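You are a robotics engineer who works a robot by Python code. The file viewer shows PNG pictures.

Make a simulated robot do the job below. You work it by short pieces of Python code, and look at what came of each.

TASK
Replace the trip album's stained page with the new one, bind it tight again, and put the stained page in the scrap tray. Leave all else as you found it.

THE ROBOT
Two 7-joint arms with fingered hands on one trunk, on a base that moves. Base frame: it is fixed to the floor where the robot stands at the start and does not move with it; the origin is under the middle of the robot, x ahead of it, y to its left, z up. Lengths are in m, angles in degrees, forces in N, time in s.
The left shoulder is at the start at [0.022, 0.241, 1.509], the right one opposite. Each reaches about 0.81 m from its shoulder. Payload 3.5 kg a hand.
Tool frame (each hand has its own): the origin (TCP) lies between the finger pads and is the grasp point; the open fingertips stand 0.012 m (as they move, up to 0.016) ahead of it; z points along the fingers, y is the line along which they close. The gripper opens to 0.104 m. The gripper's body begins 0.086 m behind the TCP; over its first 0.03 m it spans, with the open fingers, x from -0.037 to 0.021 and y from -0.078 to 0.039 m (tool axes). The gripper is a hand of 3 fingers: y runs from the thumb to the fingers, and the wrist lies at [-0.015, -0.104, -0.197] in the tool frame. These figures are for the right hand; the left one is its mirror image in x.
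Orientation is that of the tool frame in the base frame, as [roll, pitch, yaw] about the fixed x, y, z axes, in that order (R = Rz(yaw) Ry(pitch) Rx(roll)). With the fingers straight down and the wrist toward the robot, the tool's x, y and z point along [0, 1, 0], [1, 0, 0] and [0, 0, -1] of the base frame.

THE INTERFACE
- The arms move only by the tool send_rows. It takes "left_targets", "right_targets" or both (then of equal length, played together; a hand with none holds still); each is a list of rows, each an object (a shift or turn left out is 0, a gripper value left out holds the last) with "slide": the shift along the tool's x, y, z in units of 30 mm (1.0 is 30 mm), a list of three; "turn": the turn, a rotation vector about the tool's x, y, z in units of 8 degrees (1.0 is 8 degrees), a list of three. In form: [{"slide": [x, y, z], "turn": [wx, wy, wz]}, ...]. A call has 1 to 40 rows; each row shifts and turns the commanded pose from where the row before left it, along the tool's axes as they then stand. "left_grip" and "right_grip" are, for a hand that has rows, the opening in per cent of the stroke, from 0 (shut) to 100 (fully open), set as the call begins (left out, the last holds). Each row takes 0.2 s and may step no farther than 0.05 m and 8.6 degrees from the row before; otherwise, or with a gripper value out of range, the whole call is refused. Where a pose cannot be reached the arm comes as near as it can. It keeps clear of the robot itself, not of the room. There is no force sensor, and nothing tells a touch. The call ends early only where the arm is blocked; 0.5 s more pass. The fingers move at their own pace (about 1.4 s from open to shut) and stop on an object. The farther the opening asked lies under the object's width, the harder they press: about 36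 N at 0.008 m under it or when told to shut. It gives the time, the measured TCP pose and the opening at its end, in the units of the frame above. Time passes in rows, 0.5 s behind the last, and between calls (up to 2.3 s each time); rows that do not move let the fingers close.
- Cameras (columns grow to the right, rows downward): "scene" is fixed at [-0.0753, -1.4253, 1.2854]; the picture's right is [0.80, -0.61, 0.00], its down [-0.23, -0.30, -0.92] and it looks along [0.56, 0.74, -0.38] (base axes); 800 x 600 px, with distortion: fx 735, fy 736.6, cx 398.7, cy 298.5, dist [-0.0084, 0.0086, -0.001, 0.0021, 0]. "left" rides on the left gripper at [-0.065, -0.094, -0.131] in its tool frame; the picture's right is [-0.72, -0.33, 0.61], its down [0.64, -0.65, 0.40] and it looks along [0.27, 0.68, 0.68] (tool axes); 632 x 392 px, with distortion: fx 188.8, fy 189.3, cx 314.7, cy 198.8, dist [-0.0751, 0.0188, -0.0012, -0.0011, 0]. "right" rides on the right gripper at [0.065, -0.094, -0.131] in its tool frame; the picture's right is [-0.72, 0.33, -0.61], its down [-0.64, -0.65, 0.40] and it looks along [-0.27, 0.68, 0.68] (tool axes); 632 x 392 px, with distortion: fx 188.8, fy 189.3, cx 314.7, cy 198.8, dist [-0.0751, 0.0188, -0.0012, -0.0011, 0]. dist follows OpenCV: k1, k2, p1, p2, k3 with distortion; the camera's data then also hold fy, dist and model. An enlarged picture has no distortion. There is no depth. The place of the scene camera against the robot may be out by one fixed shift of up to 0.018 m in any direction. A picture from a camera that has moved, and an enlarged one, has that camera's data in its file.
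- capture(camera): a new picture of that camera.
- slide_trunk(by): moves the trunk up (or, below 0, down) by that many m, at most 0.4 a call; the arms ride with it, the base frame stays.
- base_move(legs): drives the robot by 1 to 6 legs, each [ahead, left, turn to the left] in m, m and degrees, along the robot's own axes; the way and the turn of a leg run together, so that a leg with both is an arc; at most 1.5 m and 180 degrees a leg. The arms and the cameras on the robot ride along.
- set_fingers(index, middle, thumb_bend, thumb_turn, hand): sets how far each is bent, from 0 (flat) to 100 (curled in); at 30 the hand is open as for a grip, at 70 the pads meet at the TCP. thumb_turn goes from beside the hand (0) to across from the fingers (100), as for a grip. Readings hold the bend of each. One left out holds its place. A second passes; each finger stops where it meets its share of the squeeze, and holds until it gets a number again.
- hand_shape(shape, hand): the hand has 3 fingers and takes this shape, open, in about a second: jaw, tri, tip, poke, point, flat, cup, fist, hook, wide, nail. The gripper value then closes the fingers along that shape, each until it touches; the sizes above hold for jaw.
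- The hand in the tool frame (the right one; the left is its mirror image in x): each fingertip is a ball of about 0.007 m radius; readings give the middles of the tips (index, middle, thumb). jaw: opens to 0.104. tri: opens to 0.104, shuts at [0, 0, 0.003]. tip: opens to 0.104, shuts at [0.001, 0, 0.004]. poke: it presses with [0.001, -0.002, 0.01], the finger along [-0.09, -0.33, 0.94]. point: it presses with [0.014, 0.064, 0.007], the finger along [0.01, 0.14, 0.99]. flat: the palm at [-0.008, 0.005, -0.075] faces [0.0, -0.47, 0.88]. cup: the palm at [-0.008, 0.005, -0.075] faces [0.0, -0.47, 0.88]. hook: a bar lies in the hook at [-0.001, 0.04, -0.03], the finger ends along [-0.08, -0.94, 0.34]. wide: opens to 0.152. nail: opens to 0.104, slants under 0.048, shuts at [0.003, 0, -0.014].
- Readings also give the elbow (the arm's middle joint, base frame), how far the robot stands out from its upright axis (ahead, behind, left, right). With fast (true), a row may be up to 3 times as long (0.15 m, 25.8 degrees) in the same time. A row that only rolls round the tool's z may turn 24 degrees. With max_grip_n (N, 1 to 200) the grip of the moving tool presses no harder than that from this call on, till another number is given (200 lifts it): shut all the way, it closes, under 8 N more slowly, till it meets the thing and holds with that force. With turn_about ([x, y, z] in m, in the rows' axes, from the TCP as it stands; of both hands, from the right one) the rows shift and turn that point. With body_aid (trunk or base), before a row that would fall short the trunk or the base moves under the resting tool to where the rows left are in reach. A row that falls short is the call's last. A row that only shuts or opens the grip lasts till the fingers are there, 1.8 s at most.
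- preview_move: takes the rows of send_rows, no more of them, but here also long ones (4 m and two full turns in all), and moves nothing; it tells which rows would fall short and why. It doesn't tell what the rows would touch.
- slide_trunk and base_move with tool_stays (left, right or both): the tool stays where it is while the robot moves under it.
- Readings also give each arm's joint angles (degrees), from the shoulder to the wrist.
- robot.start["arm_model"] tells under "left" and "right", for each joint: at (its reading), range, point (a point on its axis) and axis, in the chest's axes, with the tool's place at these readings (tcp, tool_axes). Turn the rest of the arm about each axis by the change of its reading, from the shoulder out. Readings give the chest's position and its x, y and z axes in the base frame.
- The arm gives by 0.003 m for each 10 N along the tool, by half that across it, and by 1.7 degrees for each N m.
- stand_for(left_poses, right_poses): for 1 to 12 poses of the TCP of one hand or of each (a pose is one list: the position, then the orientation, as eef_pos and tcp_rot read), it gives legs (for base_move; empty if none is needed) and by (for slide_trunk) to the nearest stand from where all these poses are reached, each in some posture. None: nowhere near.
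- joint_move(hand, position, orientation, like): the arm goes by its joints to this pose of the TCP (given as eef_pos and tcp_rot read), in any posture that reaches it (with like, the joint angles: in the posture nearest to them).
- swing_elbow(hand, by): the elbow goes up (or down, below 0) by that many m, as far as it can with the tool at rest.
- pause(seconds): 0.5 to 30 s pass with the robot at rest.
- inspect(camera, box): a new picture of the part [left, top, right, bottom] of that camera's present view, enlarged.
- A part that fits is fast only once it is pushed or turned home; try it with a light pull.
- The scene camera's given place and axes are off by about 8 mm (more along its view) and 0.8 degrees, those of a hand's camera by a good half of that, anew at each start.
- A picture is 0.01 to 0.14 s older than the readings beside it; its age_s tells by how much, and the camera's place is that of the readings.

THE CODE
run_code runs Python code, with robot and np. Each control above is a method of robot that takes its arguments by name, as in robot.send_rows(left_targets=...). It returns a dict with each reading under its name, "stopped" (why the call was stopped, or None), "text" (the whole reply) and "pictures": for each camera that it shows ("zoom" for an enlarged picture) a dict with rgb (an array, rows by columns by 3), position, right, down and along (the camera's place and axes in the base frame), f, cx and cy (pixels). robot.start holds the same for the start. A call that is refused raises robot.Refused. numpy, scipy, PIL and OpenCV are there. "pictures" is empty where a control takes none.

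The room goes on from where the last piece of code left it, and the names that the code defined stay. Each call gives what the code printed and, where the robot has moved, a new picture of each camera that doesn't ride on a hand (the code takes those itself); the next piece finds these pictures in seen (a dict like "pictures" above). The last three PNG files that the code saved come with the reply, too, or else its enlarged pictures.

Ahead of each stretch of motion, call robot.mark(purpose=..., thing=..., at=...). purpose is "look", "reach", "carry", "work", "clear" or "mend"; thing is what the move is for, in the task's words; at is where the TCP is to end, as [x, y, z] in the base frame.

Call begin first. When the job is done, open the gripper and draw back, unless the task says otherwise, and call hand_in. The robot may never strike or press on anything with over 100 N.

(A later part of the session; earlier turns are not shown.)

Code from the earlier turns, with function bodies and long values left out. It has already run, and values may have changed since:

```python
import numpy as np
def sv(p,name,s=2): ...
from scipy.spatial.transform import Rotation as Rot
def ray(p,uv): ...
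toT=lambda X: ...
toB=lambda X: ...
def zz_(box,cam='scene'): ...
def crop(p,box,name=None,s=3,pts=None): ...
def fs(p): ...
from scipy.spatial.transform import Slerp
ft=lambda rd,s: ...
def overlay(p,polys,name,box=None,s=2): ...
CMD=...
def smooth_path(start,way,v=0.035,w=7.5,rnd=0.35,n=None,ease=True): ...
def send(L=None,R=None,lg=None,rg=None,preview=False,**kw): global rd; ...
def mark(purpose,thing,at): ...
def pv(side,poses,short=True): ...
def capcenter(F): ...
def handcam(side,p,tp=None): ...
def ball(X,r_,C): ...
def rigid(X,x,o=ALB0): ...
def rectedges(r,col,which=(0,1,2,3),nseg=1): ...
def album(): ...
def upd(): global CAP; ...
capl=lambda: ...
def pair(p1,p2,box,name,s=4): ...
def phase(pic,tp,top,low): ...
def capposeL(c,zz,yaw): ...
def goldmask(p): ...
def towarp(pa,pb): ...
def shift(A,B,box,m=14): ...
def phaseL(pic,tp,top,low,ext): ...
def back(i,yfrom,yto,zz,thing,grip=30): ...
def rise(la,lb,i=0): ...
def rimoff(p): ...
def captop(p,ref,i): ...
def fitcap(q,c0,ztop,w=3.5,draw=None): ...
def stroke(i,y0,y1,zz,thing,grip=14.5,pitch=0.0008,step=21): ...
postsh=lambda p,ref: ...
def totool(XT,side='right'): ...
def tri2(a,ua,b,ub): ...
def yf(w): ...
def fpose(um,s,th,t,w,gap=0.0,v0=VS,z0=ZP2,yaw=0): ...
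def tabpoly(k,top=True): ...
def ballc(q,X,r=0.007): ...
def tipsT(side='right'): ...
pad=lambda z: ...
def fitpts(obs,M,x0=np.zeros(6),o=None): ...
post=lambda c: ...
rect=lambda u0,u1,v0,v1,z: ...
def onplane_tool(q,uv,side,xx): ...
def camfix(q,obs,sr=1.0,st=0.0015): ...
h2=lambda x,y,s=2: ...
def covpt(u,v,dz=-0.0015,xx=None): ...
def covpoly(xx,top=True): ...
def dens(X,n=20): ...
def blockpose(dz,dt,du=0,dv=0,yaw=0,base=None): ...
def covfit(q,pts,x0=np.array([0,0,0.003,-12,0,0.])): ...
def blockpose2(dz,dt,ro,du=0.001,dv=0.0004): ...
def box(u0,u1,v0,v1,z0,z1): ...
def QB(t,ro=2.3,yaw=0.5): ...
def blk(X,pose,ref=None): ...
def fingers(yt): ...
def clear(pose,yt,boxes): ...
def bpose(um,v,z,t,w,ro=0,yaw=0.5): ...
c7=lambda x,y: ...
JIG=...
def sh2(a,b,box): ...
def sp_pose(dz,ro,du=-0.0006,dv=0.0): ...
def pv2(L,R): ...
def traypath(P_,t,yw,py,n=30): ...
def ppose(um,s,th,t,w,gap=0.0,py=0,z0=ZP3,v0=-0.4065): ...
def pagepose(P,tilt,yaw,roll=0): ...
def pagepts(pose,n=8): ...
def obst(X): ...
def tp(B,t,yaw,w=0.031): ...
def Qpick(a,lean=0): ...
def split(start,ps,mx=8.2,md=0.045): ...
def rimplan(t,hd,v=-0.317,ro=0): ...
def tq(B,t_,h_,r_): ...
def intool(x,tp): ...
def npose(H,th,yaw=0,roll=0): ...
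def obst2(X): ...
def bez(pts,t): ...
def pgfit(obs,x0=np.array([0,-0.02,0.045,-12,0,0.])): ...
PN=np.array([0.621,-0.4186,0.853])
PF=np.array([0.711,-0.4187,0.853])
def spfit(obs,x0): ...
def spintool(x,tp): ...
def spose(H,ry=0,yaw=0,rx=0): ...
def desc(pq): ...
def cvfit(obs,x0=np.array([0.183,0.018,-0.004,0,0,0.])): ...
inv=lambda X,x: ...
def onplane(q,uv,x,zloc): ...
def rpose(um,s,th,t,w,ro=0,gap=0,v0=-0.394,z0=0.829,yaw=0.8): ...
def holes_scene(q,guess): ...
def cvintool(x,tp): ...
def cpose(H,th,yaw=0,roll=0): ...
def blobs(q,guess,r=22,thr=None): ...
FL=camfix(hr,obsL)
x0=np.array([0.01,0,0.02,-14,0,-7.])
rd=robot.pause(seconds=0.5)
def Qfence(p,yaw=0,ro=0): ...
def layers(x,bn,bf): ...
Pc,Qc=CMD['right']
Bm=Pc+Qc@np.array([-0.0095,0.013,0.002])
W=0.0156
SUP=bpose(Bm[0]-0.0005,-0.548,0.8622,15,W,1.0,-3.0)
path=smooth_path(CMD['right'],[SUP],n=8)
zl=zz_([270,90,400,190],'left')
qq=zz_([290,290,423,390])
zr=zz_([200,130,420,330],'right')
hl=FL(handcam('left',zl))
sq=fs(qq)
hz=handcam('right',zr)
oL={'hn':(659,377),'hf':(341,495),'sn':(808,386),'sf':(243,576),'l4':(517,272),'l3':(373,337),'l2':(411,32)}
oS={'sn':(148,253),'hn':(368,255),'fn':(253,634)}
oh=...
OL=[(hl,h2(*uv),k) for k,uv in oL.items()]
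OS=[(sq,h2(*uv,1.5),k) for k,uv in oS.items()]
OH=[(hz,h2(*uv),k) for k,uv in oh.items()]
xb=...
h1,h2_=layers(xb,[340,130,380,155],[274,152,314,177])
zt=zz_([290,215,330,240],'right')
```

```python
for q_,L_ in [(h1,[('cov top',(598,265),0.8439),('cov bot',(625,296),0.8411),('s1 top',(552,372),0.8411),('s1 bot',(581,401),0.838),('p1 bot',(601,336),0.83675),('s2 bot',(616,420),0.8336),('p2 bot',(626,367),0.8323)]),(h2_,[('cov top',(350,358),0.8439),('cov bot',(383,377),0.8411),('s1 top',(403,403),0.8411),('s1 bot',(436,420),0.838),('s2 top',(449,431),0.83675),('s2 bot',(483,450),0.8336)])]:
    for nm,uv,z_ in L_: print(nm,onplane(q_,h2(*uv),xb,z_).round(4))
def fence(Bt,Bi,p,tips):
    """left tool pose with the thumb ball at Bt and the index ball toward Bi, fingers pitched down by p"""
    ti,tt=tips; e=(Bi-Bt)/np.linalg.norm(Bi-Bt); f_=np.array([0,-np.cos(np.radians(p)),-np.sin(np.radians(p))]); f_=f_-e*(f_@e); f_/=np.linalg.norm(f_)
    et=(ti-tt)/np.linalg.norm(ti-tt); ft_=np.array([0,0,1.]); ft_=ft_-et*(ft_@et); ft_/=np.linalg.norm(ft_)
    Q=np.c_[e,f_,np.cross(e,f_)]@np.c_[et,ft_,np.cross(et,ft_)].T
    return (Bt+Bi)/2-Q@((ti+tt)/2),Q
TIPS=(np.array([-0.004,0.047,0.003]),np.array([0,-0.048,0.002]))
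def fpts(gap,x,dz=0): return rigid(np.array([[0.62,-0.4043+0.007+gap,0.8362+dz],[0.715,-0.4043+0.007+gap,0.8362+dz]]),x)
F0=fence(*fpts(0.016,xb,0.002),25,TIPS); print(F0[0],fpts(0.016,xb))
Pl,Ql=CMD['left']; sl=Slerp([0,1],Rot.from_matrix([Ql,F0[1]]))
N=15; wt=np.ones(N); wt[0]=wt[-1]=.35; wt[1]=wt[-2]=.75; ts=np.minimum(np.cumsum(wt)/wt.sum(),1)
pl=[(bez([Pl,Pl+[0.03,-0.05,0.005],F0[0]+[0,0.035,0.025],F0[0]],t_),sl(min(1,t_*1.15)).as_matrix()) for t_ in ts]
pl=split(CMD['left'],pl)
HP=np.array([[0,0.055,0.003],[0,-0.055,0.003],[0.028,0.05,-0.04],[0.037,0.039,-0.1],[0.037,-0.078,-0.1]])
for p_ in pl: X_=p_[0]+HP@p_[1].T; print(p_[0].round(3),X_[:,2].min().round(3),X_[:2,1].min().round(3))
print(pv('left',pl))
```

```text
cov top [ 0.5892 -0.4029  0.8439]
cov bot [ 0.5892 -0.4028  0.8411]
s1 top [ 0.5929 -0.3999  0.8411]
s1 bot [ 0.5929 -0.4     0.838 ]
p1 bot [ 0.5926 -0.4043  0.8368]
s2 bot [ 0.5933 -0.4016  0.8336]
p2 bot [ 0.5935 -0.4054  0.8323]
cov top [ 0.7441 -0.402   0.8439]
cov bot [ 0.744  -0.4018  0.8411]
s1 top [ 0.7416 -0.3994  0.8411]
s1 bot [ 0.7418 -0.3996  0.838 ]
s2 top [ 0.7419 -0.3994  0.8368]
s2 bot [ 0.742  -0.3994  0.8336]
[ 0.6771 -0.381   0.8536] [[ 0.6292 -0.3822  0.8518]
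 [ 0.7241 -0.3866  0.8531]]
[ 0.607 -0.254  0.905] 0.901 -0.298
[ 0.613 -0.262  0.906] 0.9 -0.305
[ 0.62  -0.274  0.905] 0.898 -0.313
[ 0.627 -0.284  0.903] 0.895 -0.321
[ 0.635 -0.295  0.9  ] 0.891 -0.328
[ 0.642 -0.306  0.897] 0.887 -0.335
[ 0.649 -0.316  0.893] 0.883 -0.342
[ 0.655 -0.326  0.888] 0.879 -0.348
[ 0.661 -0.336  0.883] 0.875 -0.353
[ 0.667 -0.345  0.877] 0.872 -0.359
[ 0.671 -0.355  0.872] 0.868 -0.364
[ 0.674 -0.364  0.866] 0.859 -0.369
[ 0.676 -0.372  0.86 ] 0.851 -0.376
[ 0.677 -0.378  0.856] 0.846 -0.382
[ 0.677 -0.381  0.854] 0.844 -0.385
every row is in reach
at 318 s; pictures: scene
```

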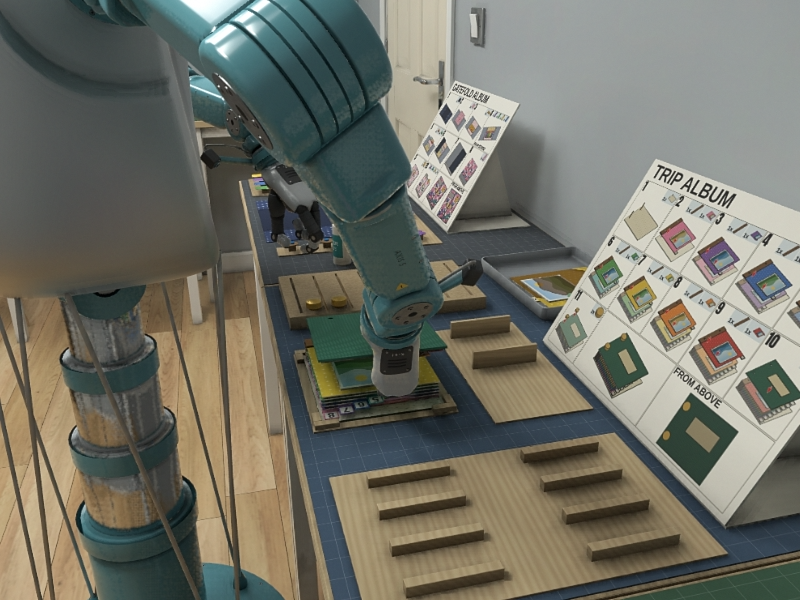

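```python
mark('mend','spacers 1 and 2',F0[0]); send(L=pl,lg=77); print(ft(rd,'left'),rd['left_bend'],ft(rd,'right').ravel())
lc=robot.capture(camera='left')['pictures']['left']; sv(lc,'a.png',2)
qq2=zz_([290,290,423,390]); sv(qq2,'b.png',1.5); print(sh2(qq,qq2,[225,160,265,180]))
```

```text
left t 321.4 at [ 0.6756 -0.3813  0.8529] err mm [-1.5 -0.2 -0.7] deg [-0.2 -0.1 -0.1] w 0.0768 q [20.7, 15.5, -64.7, 76.1, 104.0, -14.2, -10.0]
[[ 0.0006  0.0467  0.0043]
 [ 0.0085 -0.0035 -0.0484]
 [ 0.0003 -0.0479  0.0031]] [39.0, 93.0, 41.0, 99.0] [ 0.0111  0.0097  0.0037 -0.01    0.0109  0.0003 -0.0018 -0.0127  0.002 ]
[-0.55 -0.38  0.96]
at 321 s; pictures: scene, a.png, b.png
```

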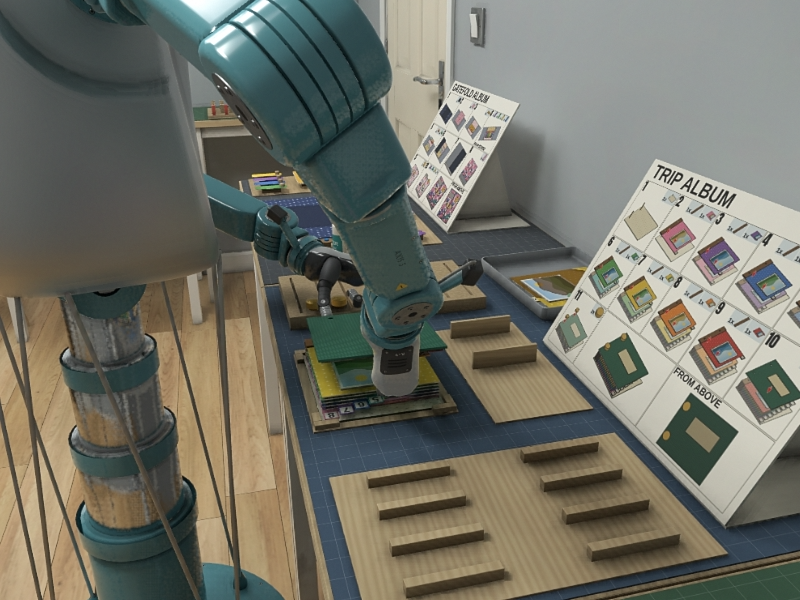

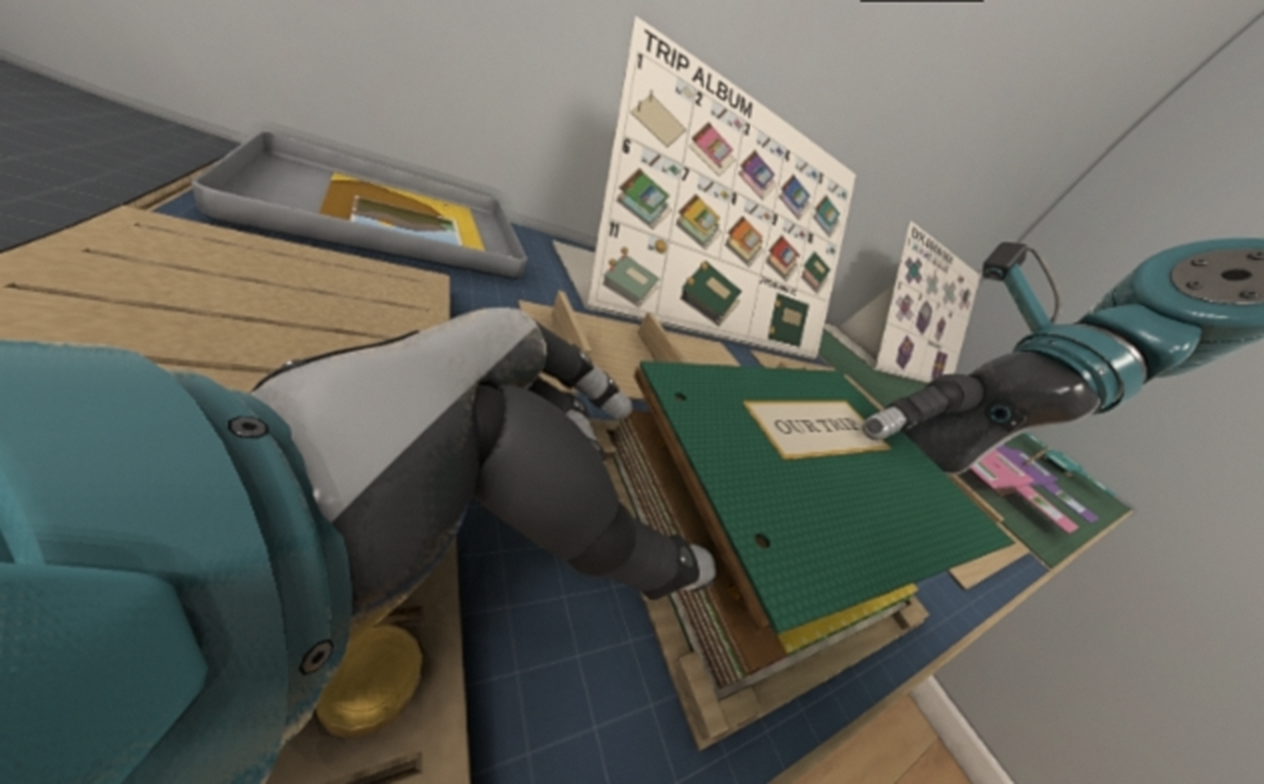

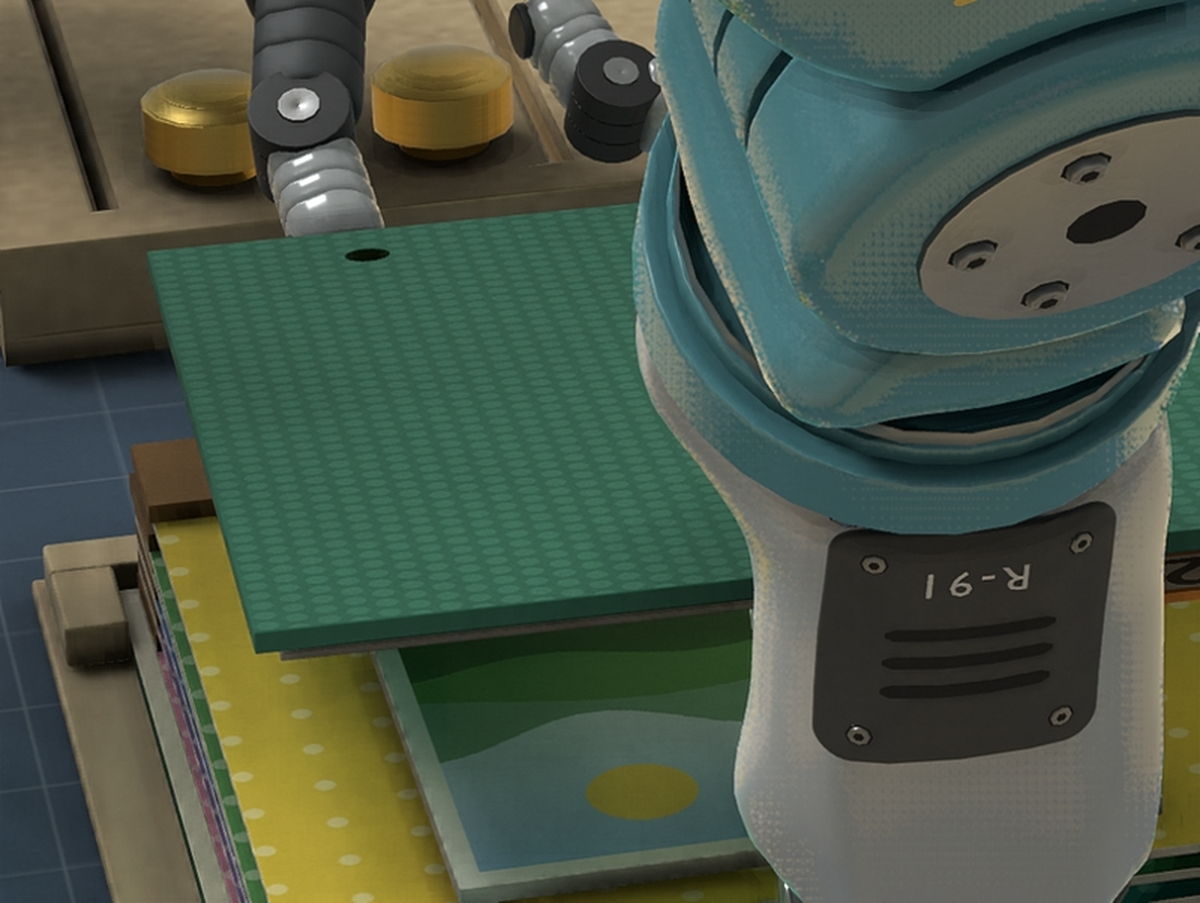

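```python
zl=zz_([285,165,515,335],'left'); sv(zl,'a.png',2)
z1=zz_([335,260,405,330],'left'); sv(z1,'b.png',2)
z2=zz_([290,172,360,222],'left'); sv(z2,'c.png',2)
```

```text
at 321 s; pictures: a.png, b.png, c.png
```

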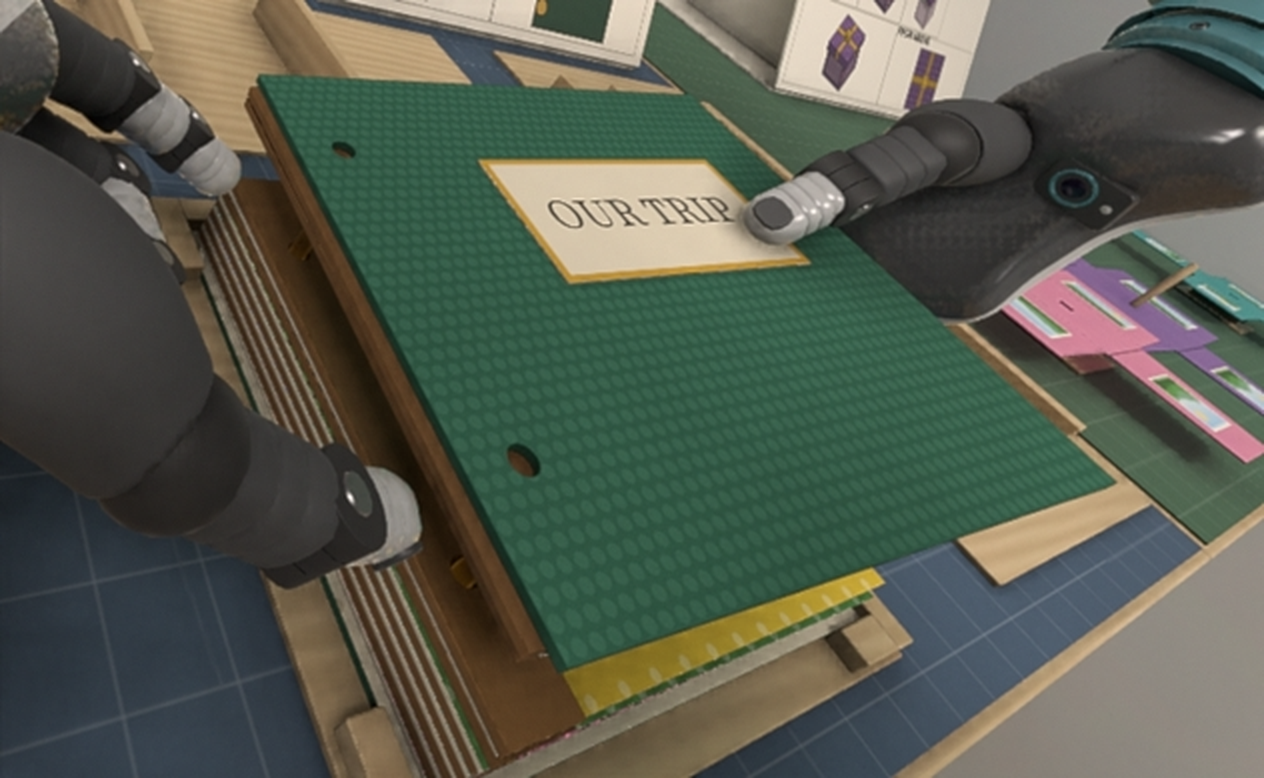

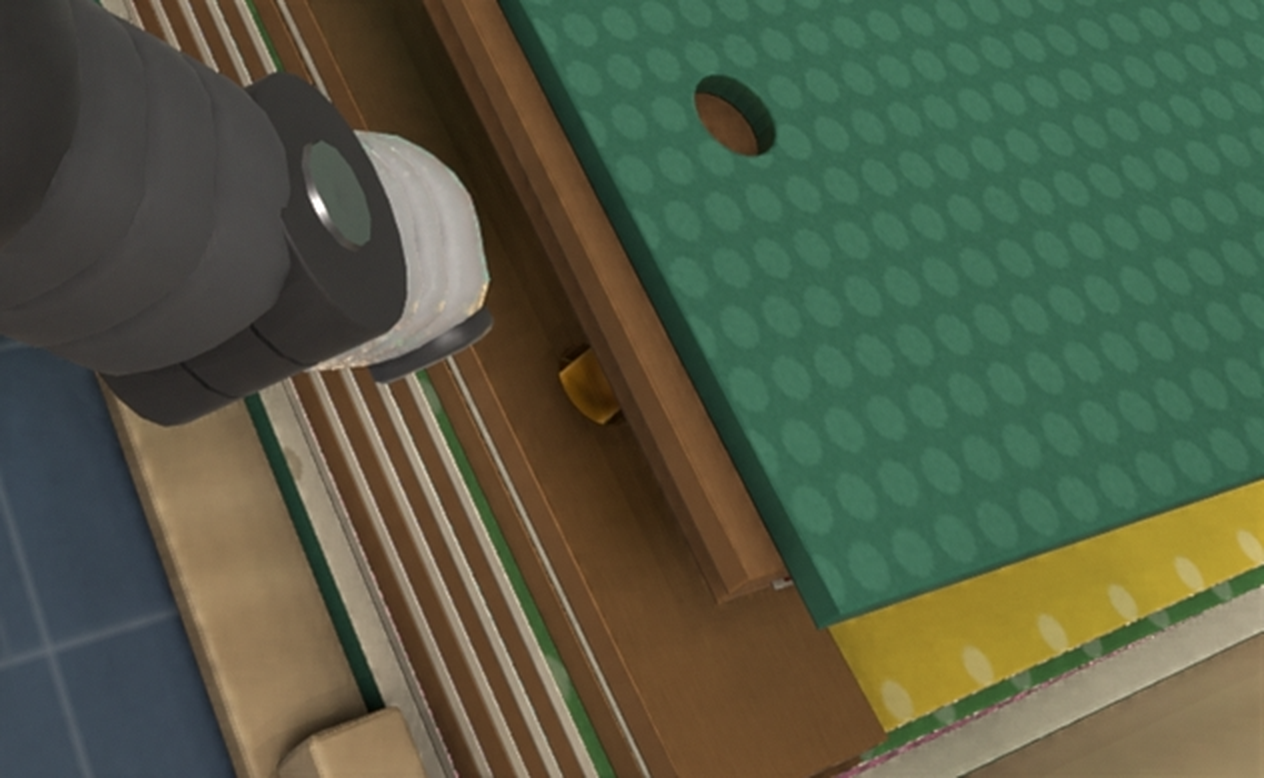

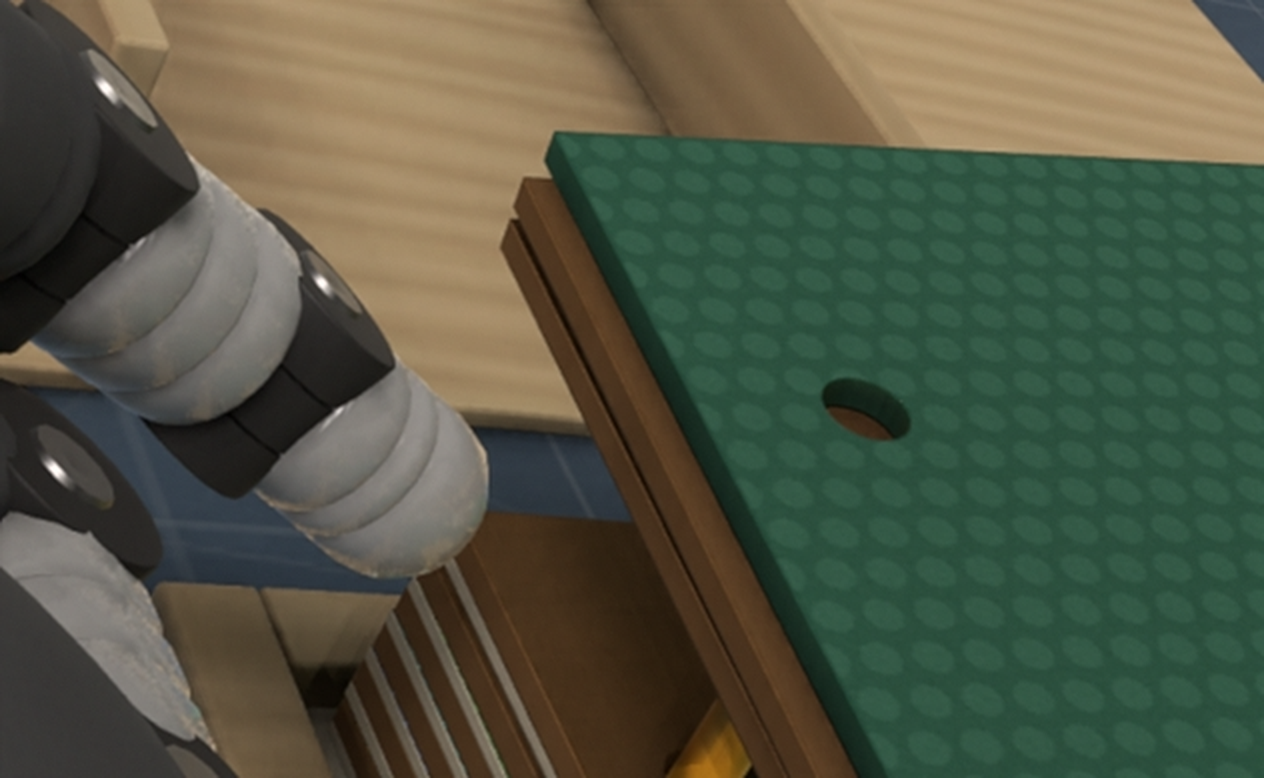

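```python
hl=handcam('left',zl)
oL={'sn':(566,668),'sf':(259,75),'ff':(699,96),'fn':(1117,482),'hn':(523,460),'hf':(343,150),'l3':(479,160),'l2':(706,160),'l1':(809,263),'l4':(570,284)}
OL2=[(hl,h2(*uv),k) for k,uv in oL.items()]
xl=cvfit(OL2,xb)
TIPS=(np.array([0.0,0.0467,0.004]),np.array([0.0,-0.0479,0.003]))
for X in TIPS:
    Wd=CMD['left'][0]+CMD['left'][1]@X; print(inv(Wd,xl).round(4),inv(Wd,xb).round(4))
def circ3(C,q,r):
    o=toT(q['position']); d=(C-o)/np.linalg.norm(C-o); a_=np.cross(d,[0,0,1.]); a_/=np.linalg.norm(a_); b_=np.cross(d,a_)
    return toB(np.array([C+r*(np.cos(t)*a_+np.sin(t)*b_) for t in np.linspace(0,2*np.pi,40)]))
g1,g2=handcam('left',z1),handcam('left',z2)
overlay(g1,[circ3(CMD['left'][0]+CMD['left'][1]@TIPS[1],g1,0.007)],'a.png'); overlay(g2,[circ3(CMD['left'][0]+CMD['left'][1]@TIPS[0],g2,0.007)],'b.png')
for q_,L_ in [(g1,[('cov top',(836,622),0.8439),('cov bot',(815,628),0.8411),('s1 top',(746,577),0.8411),('s1 bot',(728,590),0.838),('p1 bot',(774,587),0.83675),('s2 bot',(719,603),0.8336)]),(g2,[('cov top',(554,131),0.8439),('cov bot',(545,160),0.8411),('s1 top',(523,178),0.8411),('s1 bot',(514,207),0.838),('s2 top',(510,220),0.83675),('s2 bot',(501,246),0.8336)])]:
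    for nm,uv,z_ in L_: print(nm,onplane(q_,h2(*uv),xl,z_).round(4))
```

```text
tilt 8.57 roll -0.99 yaw -2.63 res [-0.2 -0.4  1.5 -0.5 -2.4 -1.6  0.9  0.7  0.3  0.4  1.8 -0.  -1.2  0.4 -0.3 -0.2  0.8  0.4 -1.8  0.4] [('hn', array([ 0.6319, -0.4149,  0.8634])), ('hf', array([ 0.7218, -0.419 ,  0.865 ]))]
[ 0.7121 -0.3818  0.8351] [ 0.7146 -0.38    0.8343]
[ 0.6176 -0.384   0.8388] [ 0.6201 -0.3821  0.8376]
cov top [ 0.5885 -0.4026  0.8439]
cov bot [ 0.5889 -0.403   0.8411]
s1 top [ 0.5928 -0.3997  0.8411]
s1 bot [ 0.5928 -0.4001  0.838 ]
p1 bot [ 0.5924 -0.4047  0.8368]
s2 bot [ 0.5929 -0.4021  0.8336]
cov top [ 0.7449 -0.4019  0.8439]
cov bot [ 0.7447 -0.402   0.8411]
s1 top [ 0.7422 -0.3992  0.8411]
s1 bot [ 0.7425 -0.3995  0.838 ]
s2 top [ 0.7424 -0.3994  0.8368]
s2 bot [ 0.7429 -0.3998  0.8336]
at 321 s; pictures: a.png, b.png
```

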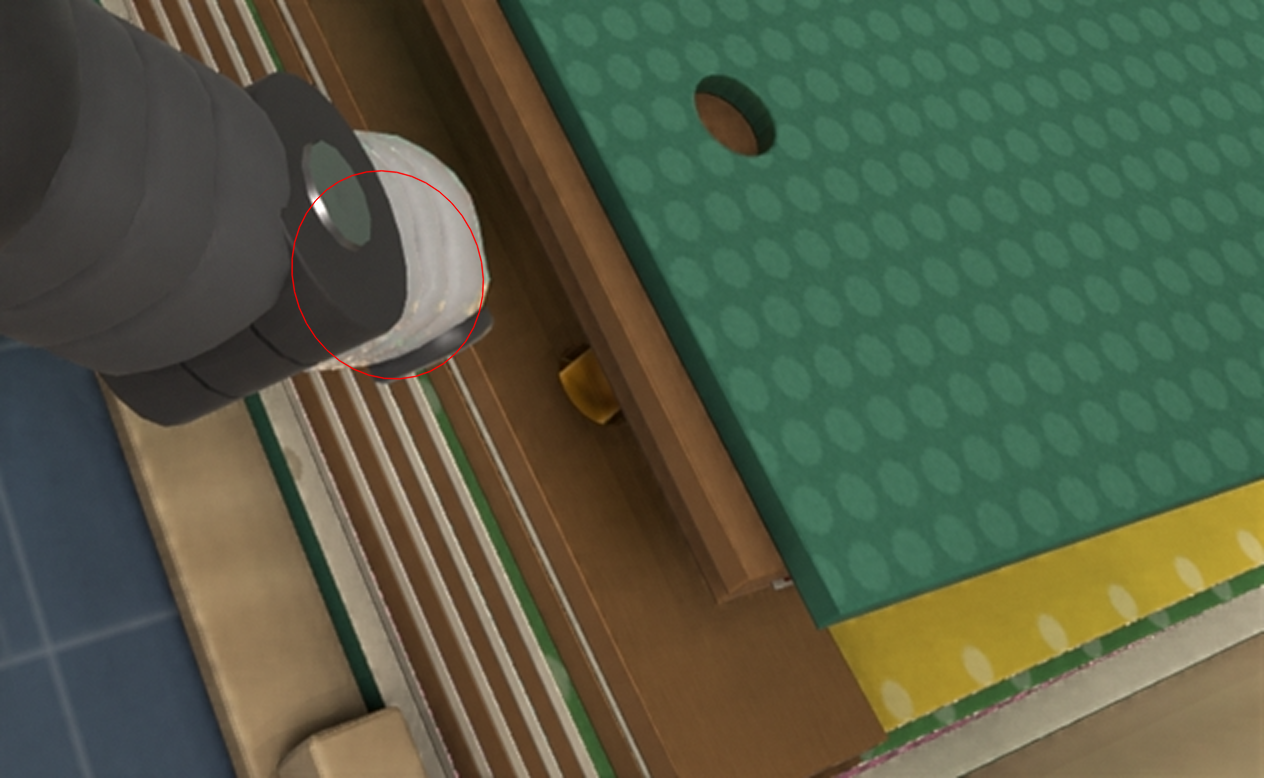

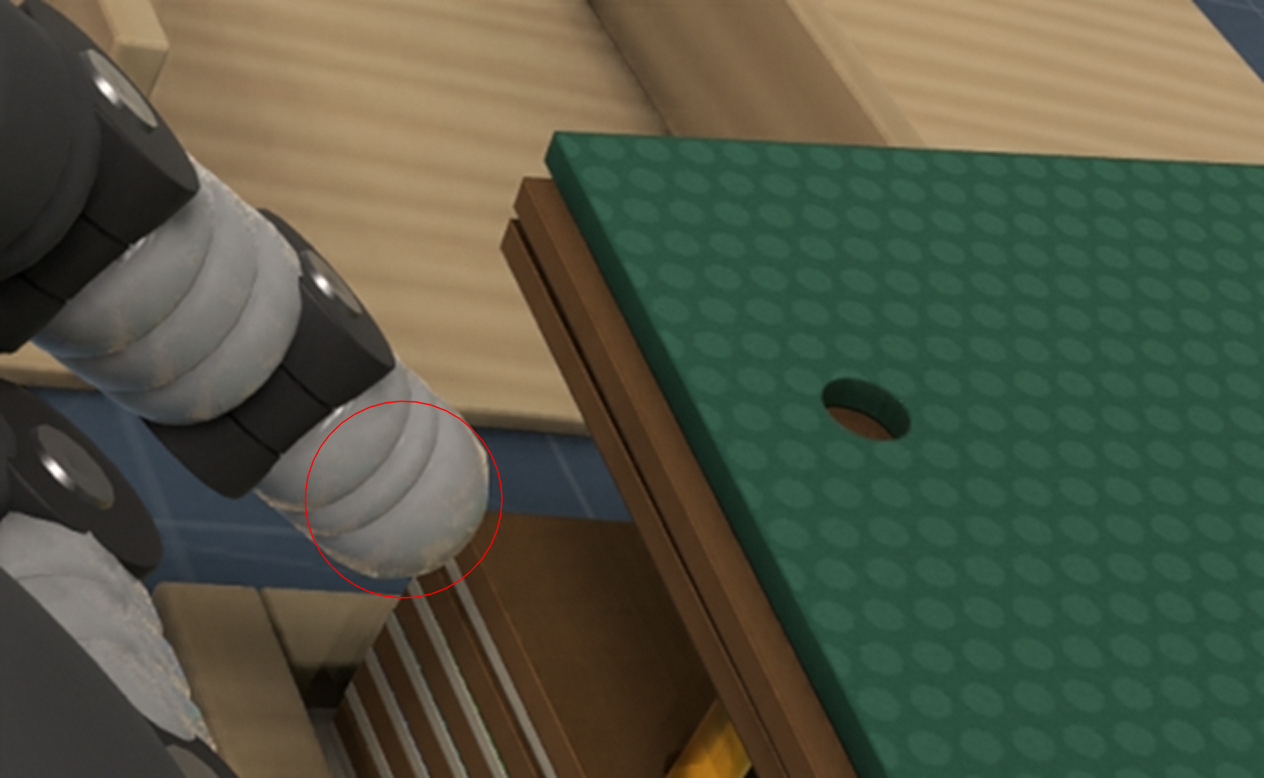

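```python
Pl,Ql=CMD['left']
def ballon(q,uv,ytool):
    o,d=ray(q,uv); o=Ql.T@(toT(o)-Pl); d=Ql.T@toT(d); return o+d*(ytool-o[1])/d[1]
print(ballon(g2,h2(391,480),0.0467),ballon(g1,h2(379,250),-0.0479))
def near(q,uv,X):
    o,d=ray(q,uv); o=Ql.T@(toT(o)-Pl); d=Ql.T@toT(d); return o+d*((X-o)@d)
TI=near(g2,h2(391,480),TIPS[0]); TT=near(g1,h2(379,250),TIPS[1]); print(TI,TT)
for X in (TI,TT): print(inv(Pl+Ql@X,xl).round(4))
def fp(gn,gf,x,dz=0): return rigid(np.array([[0.6185,-0.4046+0.008+gn,0.8362+dz],[0.7125,-0.4038+0.007+gf,0.8362+dz]]),x)
F1=fence(*fp(0.007,0.007,xl),25,(TI,TT)); F2=fence(*fp(0.0005,0.0005,xl),25,(TI,TT))
print(F1[0]-Pl,F2[0]-Pl,np.degrees(Rot.from_matrix(F1[1]@Ql.T).as_rotvec()))
```

```text
[-0.0008  0.0467  0.0018] [-0.0023 -0.0479 -0.0016]
[-0.0002  0.0479  0.0029] [-0.0004 -0.0464  0.0027]
[ 0.7133 -0.381   0.8358]
[ 0.6191 -0.3838  0.8392]
[-0.001  -0.0074 -0.0003] [-0.0013 -0.0138  0.0007] [-0.0595 -2.3109 -1.5424]
at 321 s; pictures: none, as the robot has not moved
```

```python
Fm=[fence(*fp(g_,g_,xl),25,(TI,TT)) for g_ in (0.0045,0.0025,0.001,0.0002)]
pl=smooth_path(CMD['left'],[F1],n=2,ease=False)+Fm
mark('mend','spacers 1 and 2',Fm[-1][0]); send(L=pl); print(ft(rd,'left').ravel(),ft(rd,'right').ravel())
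zl=zz_([285,165,515,335],'left'); sv(zl,'a.png',2)
z1=zz_([335,260,405,330],'left'); sv(z1,'b.png',2)
z2=zz_([290,172,360,222],'left'); sv(z2,'c.png',2)
qq3=zz_([290,290,423,390]); print(sh2(qq,qq3,[225,160,265,180]),sh2(qq,qq3,[155,410,205,445]))
```

```text
left t 322.8 at [ 0.6764 -0.3955  0.8545] err mm [ 0.6 -0.4  0.1] deg [ 0.2 -0.1  0.1] w 0.0768 q [19.1, 12.9, -62.4, 74.6, 104.5, -15.8, -15.5]
[ 0.0006  0.0467  0.0043  0.0085 -0.0035 -0.0484  0.0003 -0.0479  0.0031] [ 0.0111  0.0097  0.0037 -0.0107  0.0114 -0.0011 -0.0018 -0.0127  0.002 ]
[-0.31 -0.05  1.  ] [1.81 1.11 0.99]
at 323 s; pictures: scene, a.png, b.png, c.png
```

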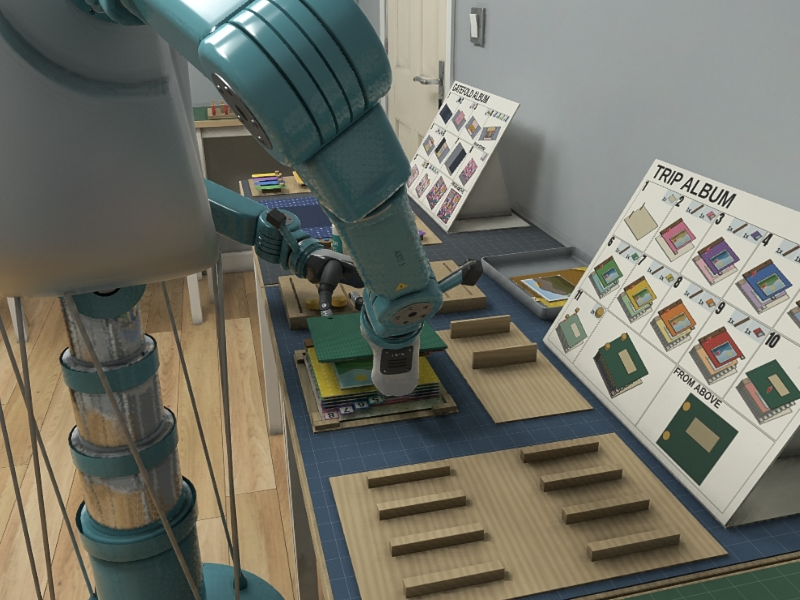

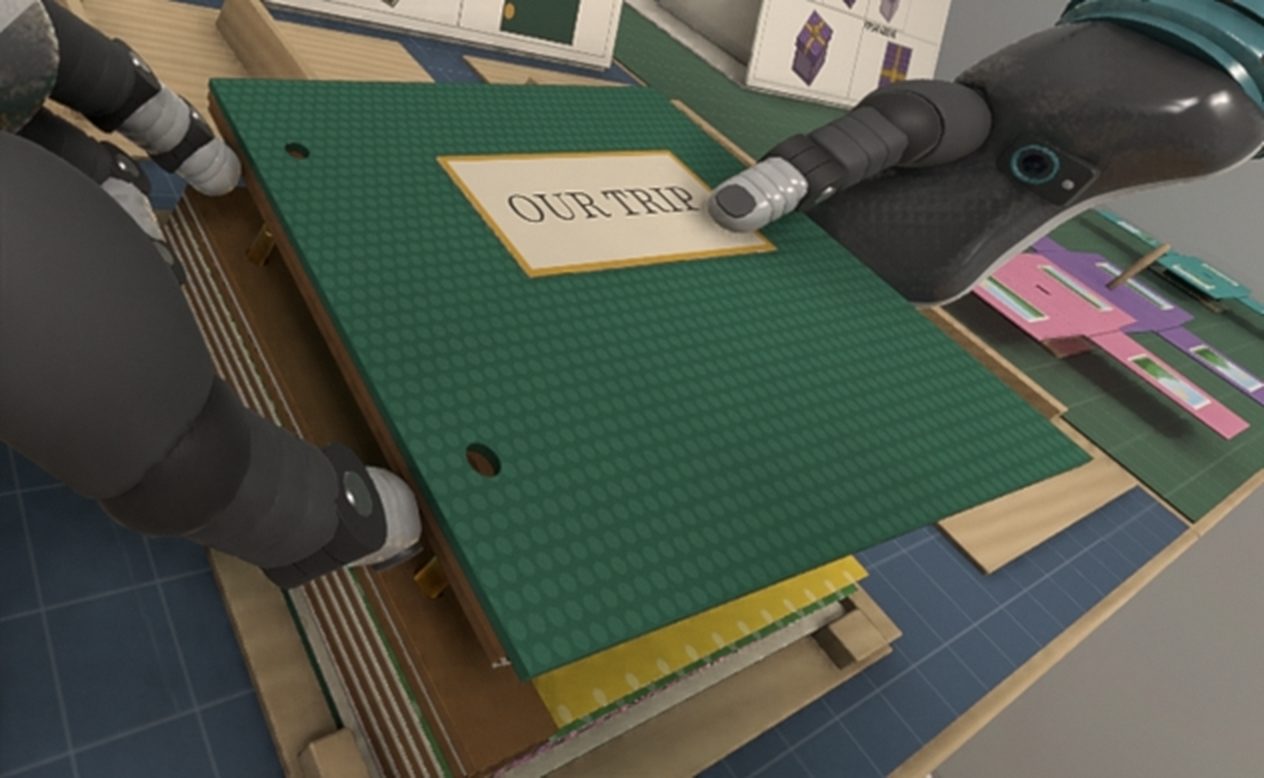

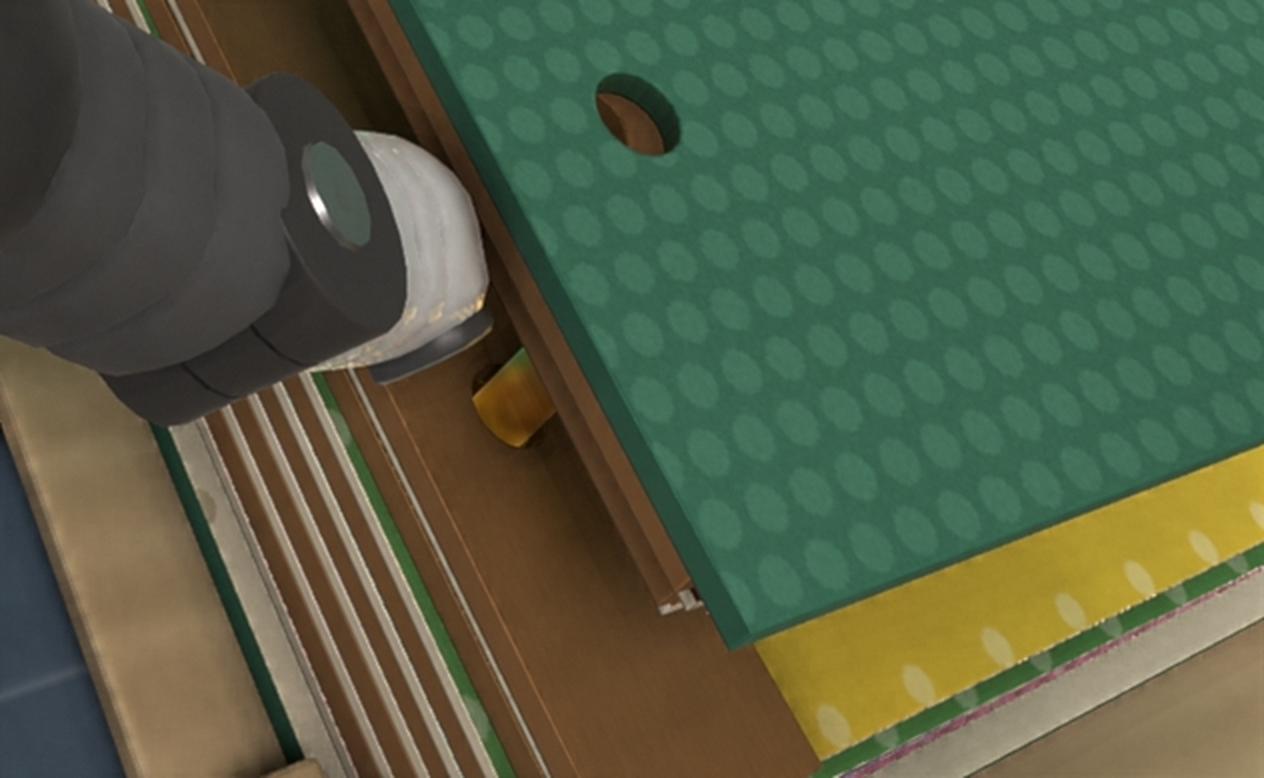

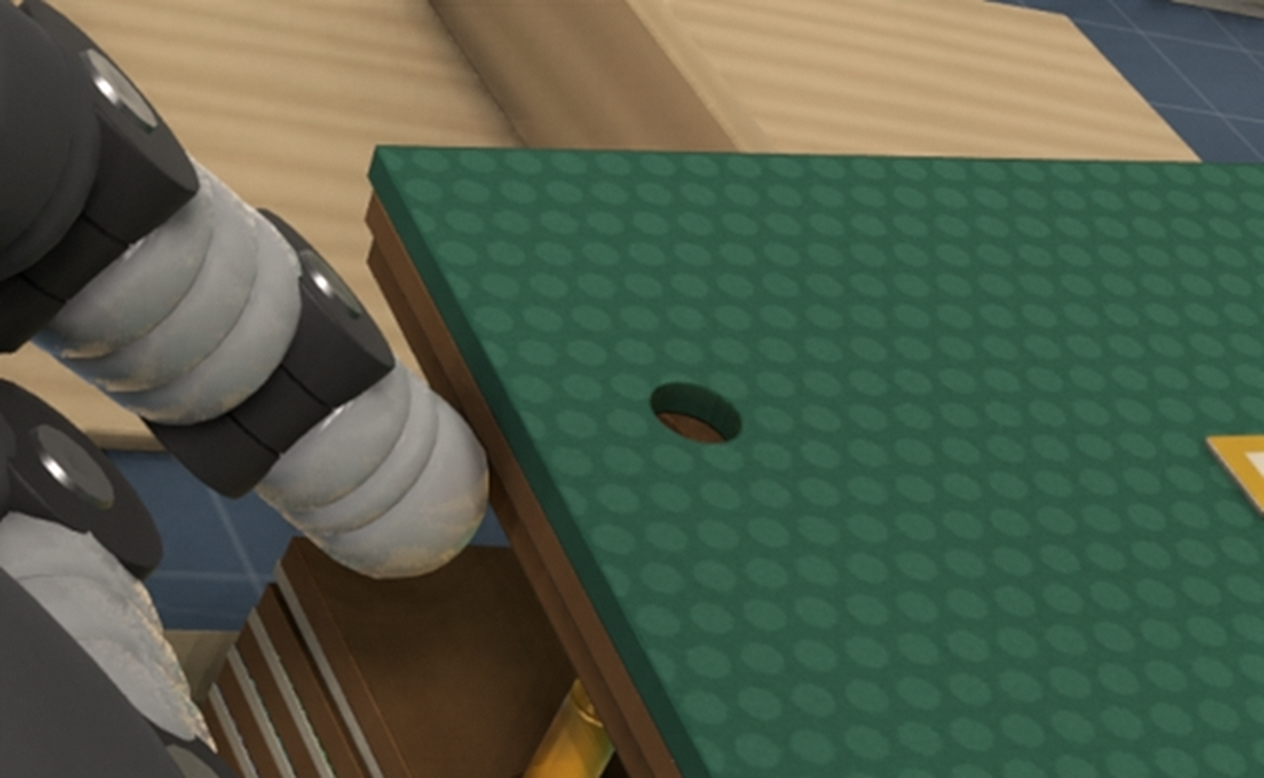

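```python
hl=handcam('left',zl); g1,g2=handcam('left',z1),handcam('left',z2)
oL={'sn':(527,678),'sf':(211,79),'ff':(650,88),'fn':(1092,459),'hn':(484,460),'hf':(296,151),'l3':(437,157),'l2':(670,151),'l1':(776,251),'l4':(531,276)}
xl=cvfit([(hl,h2(*uv),k) for k,uv in oL.items()],xb)
for q_,L_ in [(g1,[('cov top',(750,643),0.8439),('cov bot',(728,650),0.8411),('s1 top',(690,579),0.8411),('s1 bot',(671,594),0.838),('p1 top',(680,594),0.838),('s2 bot',(660,603),0.8336),('p2 bot',(663,614),0.8323)]),(g2,[('cov top',(377,146),0.8439),('cov bot',(368,175),0.8411),('s1 top',(374,192),0.8411),('s1 bot',(365,220),0.838),('s2 top',(374,235),0.83675),('s2 bot',(367,261),0.8336)])]:
    for nm,uv,z_ in L_: print(nm,onplane(q_,h2(*uv),xl,z_).round(4))
Pl,Ql=CMD['left']
for X in (TI,TT): print(inv(Pl+Ql@X,xl).round(4))
crop(z1,(300,270,400,340),'a.png',s=12); crop(z2,(160,60,260,160),'b.png',s=9)
```

```text
tilt 8.61 roll -0.75 yaw -2.75 res [ 1.3 -0.7  0.3 -0.8  2.  -1.   0.6  0.5 -0.2  0.3  1.5 -0.2 -1.8  0.4 -1.7 -0.  -0.4 -0.2 -2.2  1.5] [('hn', array([ 0.6303, -0.4157,  0.864 ])), ('hf', array([ 0.7202, -0.42  ,  0.8652]))]
cov top [ 0.5886 -0.4028  0.8439]
cov bot [ 0.5891 -0.403   0.8411]
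s1 top [ 0.5933 -0.403   0.8411]
s1 bot [ 0.5934 -0.4033  0.838 ]
p1 top [ 0.5932 -0.4039  0.838 ]
s2 bot [ 0.5939 -0.4052  0.8336]
p2 bot [ 0.5935 -0.4059  0.8323]
cov top [ 0.7445 -0.4025  0.8439]
cov bot [ 0.7446 -0.4024  0.8411]
s1 top [ 0.7423 -0.4022  0.8411]
s1 bot [ 0.7429 -0.4024  0.838 ]
s2 top [ 0.7426 -0.4034  0.8368]
s2 bot [ 0.7433 -0.4038  0.8336]
[ 0.7143 -0.3955  0.8362]
[ 0.62   -0.3954  0.8358]
at 323 s; pictures: a.png, b.png
```

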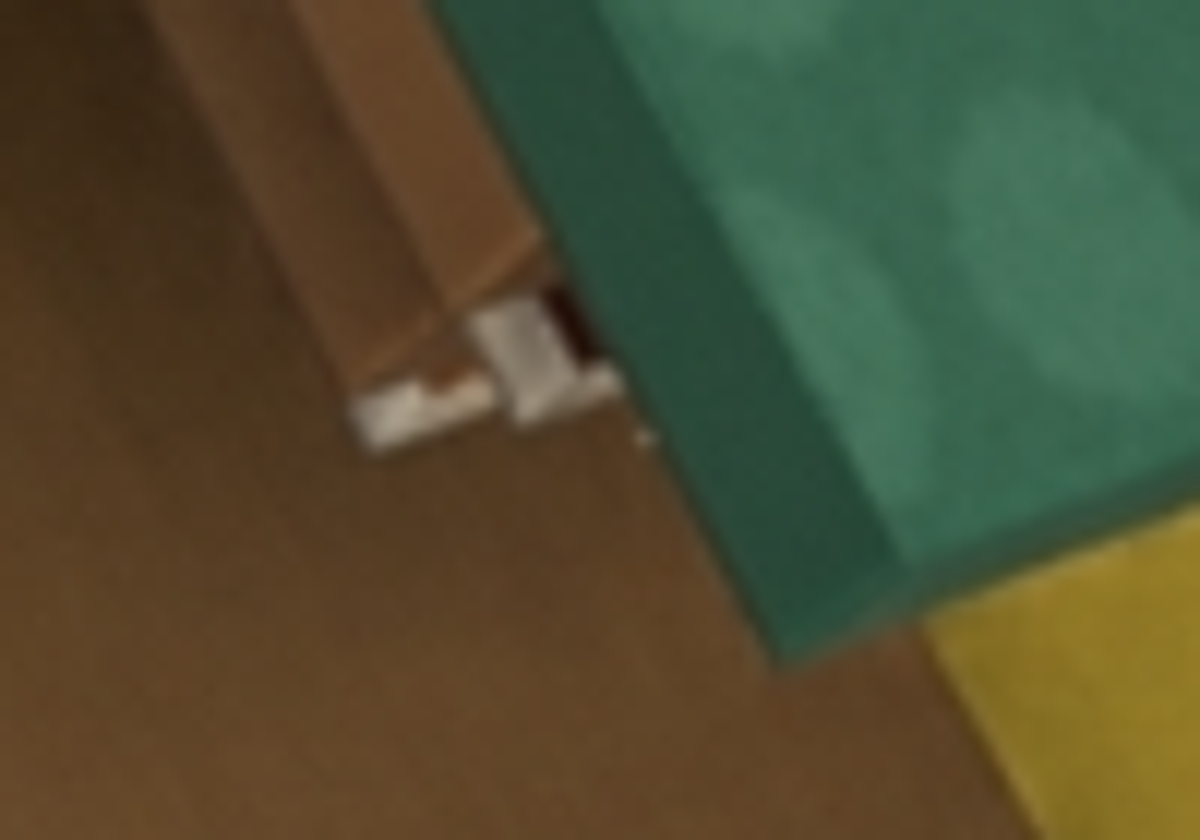

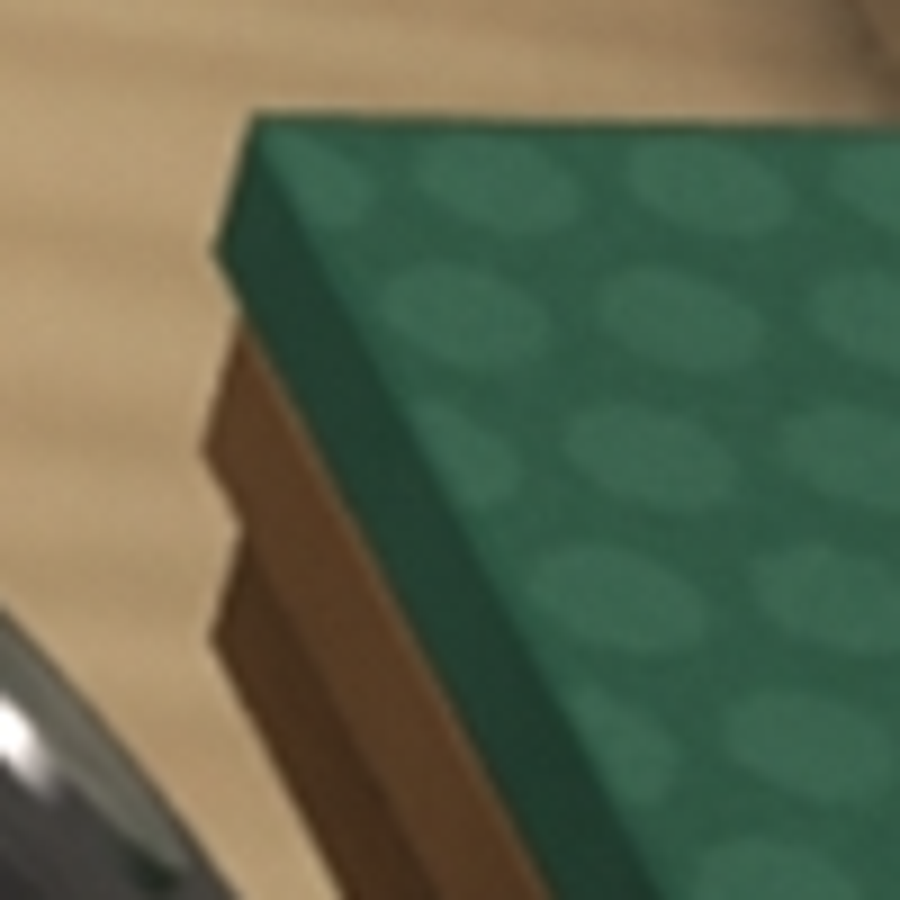

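```python
Rb=Rot.from_rotvec(np.radians(xl[3:])).as_matrix(); Pl,Ql=CMD['left']
pl=[(Pl+Rb@np.array([0,g_,z_])*1e-3,Ql) for g_,z_ in [(1.5,1.0),(1.2,2.2),(-0.2,2.2),(-1.2,2.2)]]
mark('mend','spacers 1 and 2',pl[-1][0]); send(L=pl); print(ft(rd,'left').ravel(),ft(rd,'right').ravel())
zl=zz_([285,165,515,335],'left'); sv(zl,'a.png',2)
z1=zz_([335,260,405,330],'left'); sv(z1,'b.png',2)
z2=zz_([290,172,360,222],'left'); sv(z2,'c.png',2)
qq4=zz_([290,290,423,390]); print(sh2(qq3,qq4,[225,160,265,180]),sh2(qq3,qq4,[155,410,205,445]))
```

```text
left t 324.1 at [ 0.6768 -0.3965  0.8561] err mm [ 1.1 -0.5 -0.7] deg [ 0.2 -0.1  0.1] w 0.0839 q [19.7, 13.3, -63.3, 75.3, 103.6, -15.0, -13.8]
[ 0.0006  0.0467  0.0043  0.0085 -0.0035 -0.0484  0.0003 -0.0479  0.0031] [ 0.0111  0.0111  0.0039 -0.0113  0.0109 -0.0003 -0.0018 -0.0127  0.002 ]
[-1.    0.15  0.99] [-2.92  1.77  0.99]
at 324 s; pictures: scene, a.png, b.png, c.png
```

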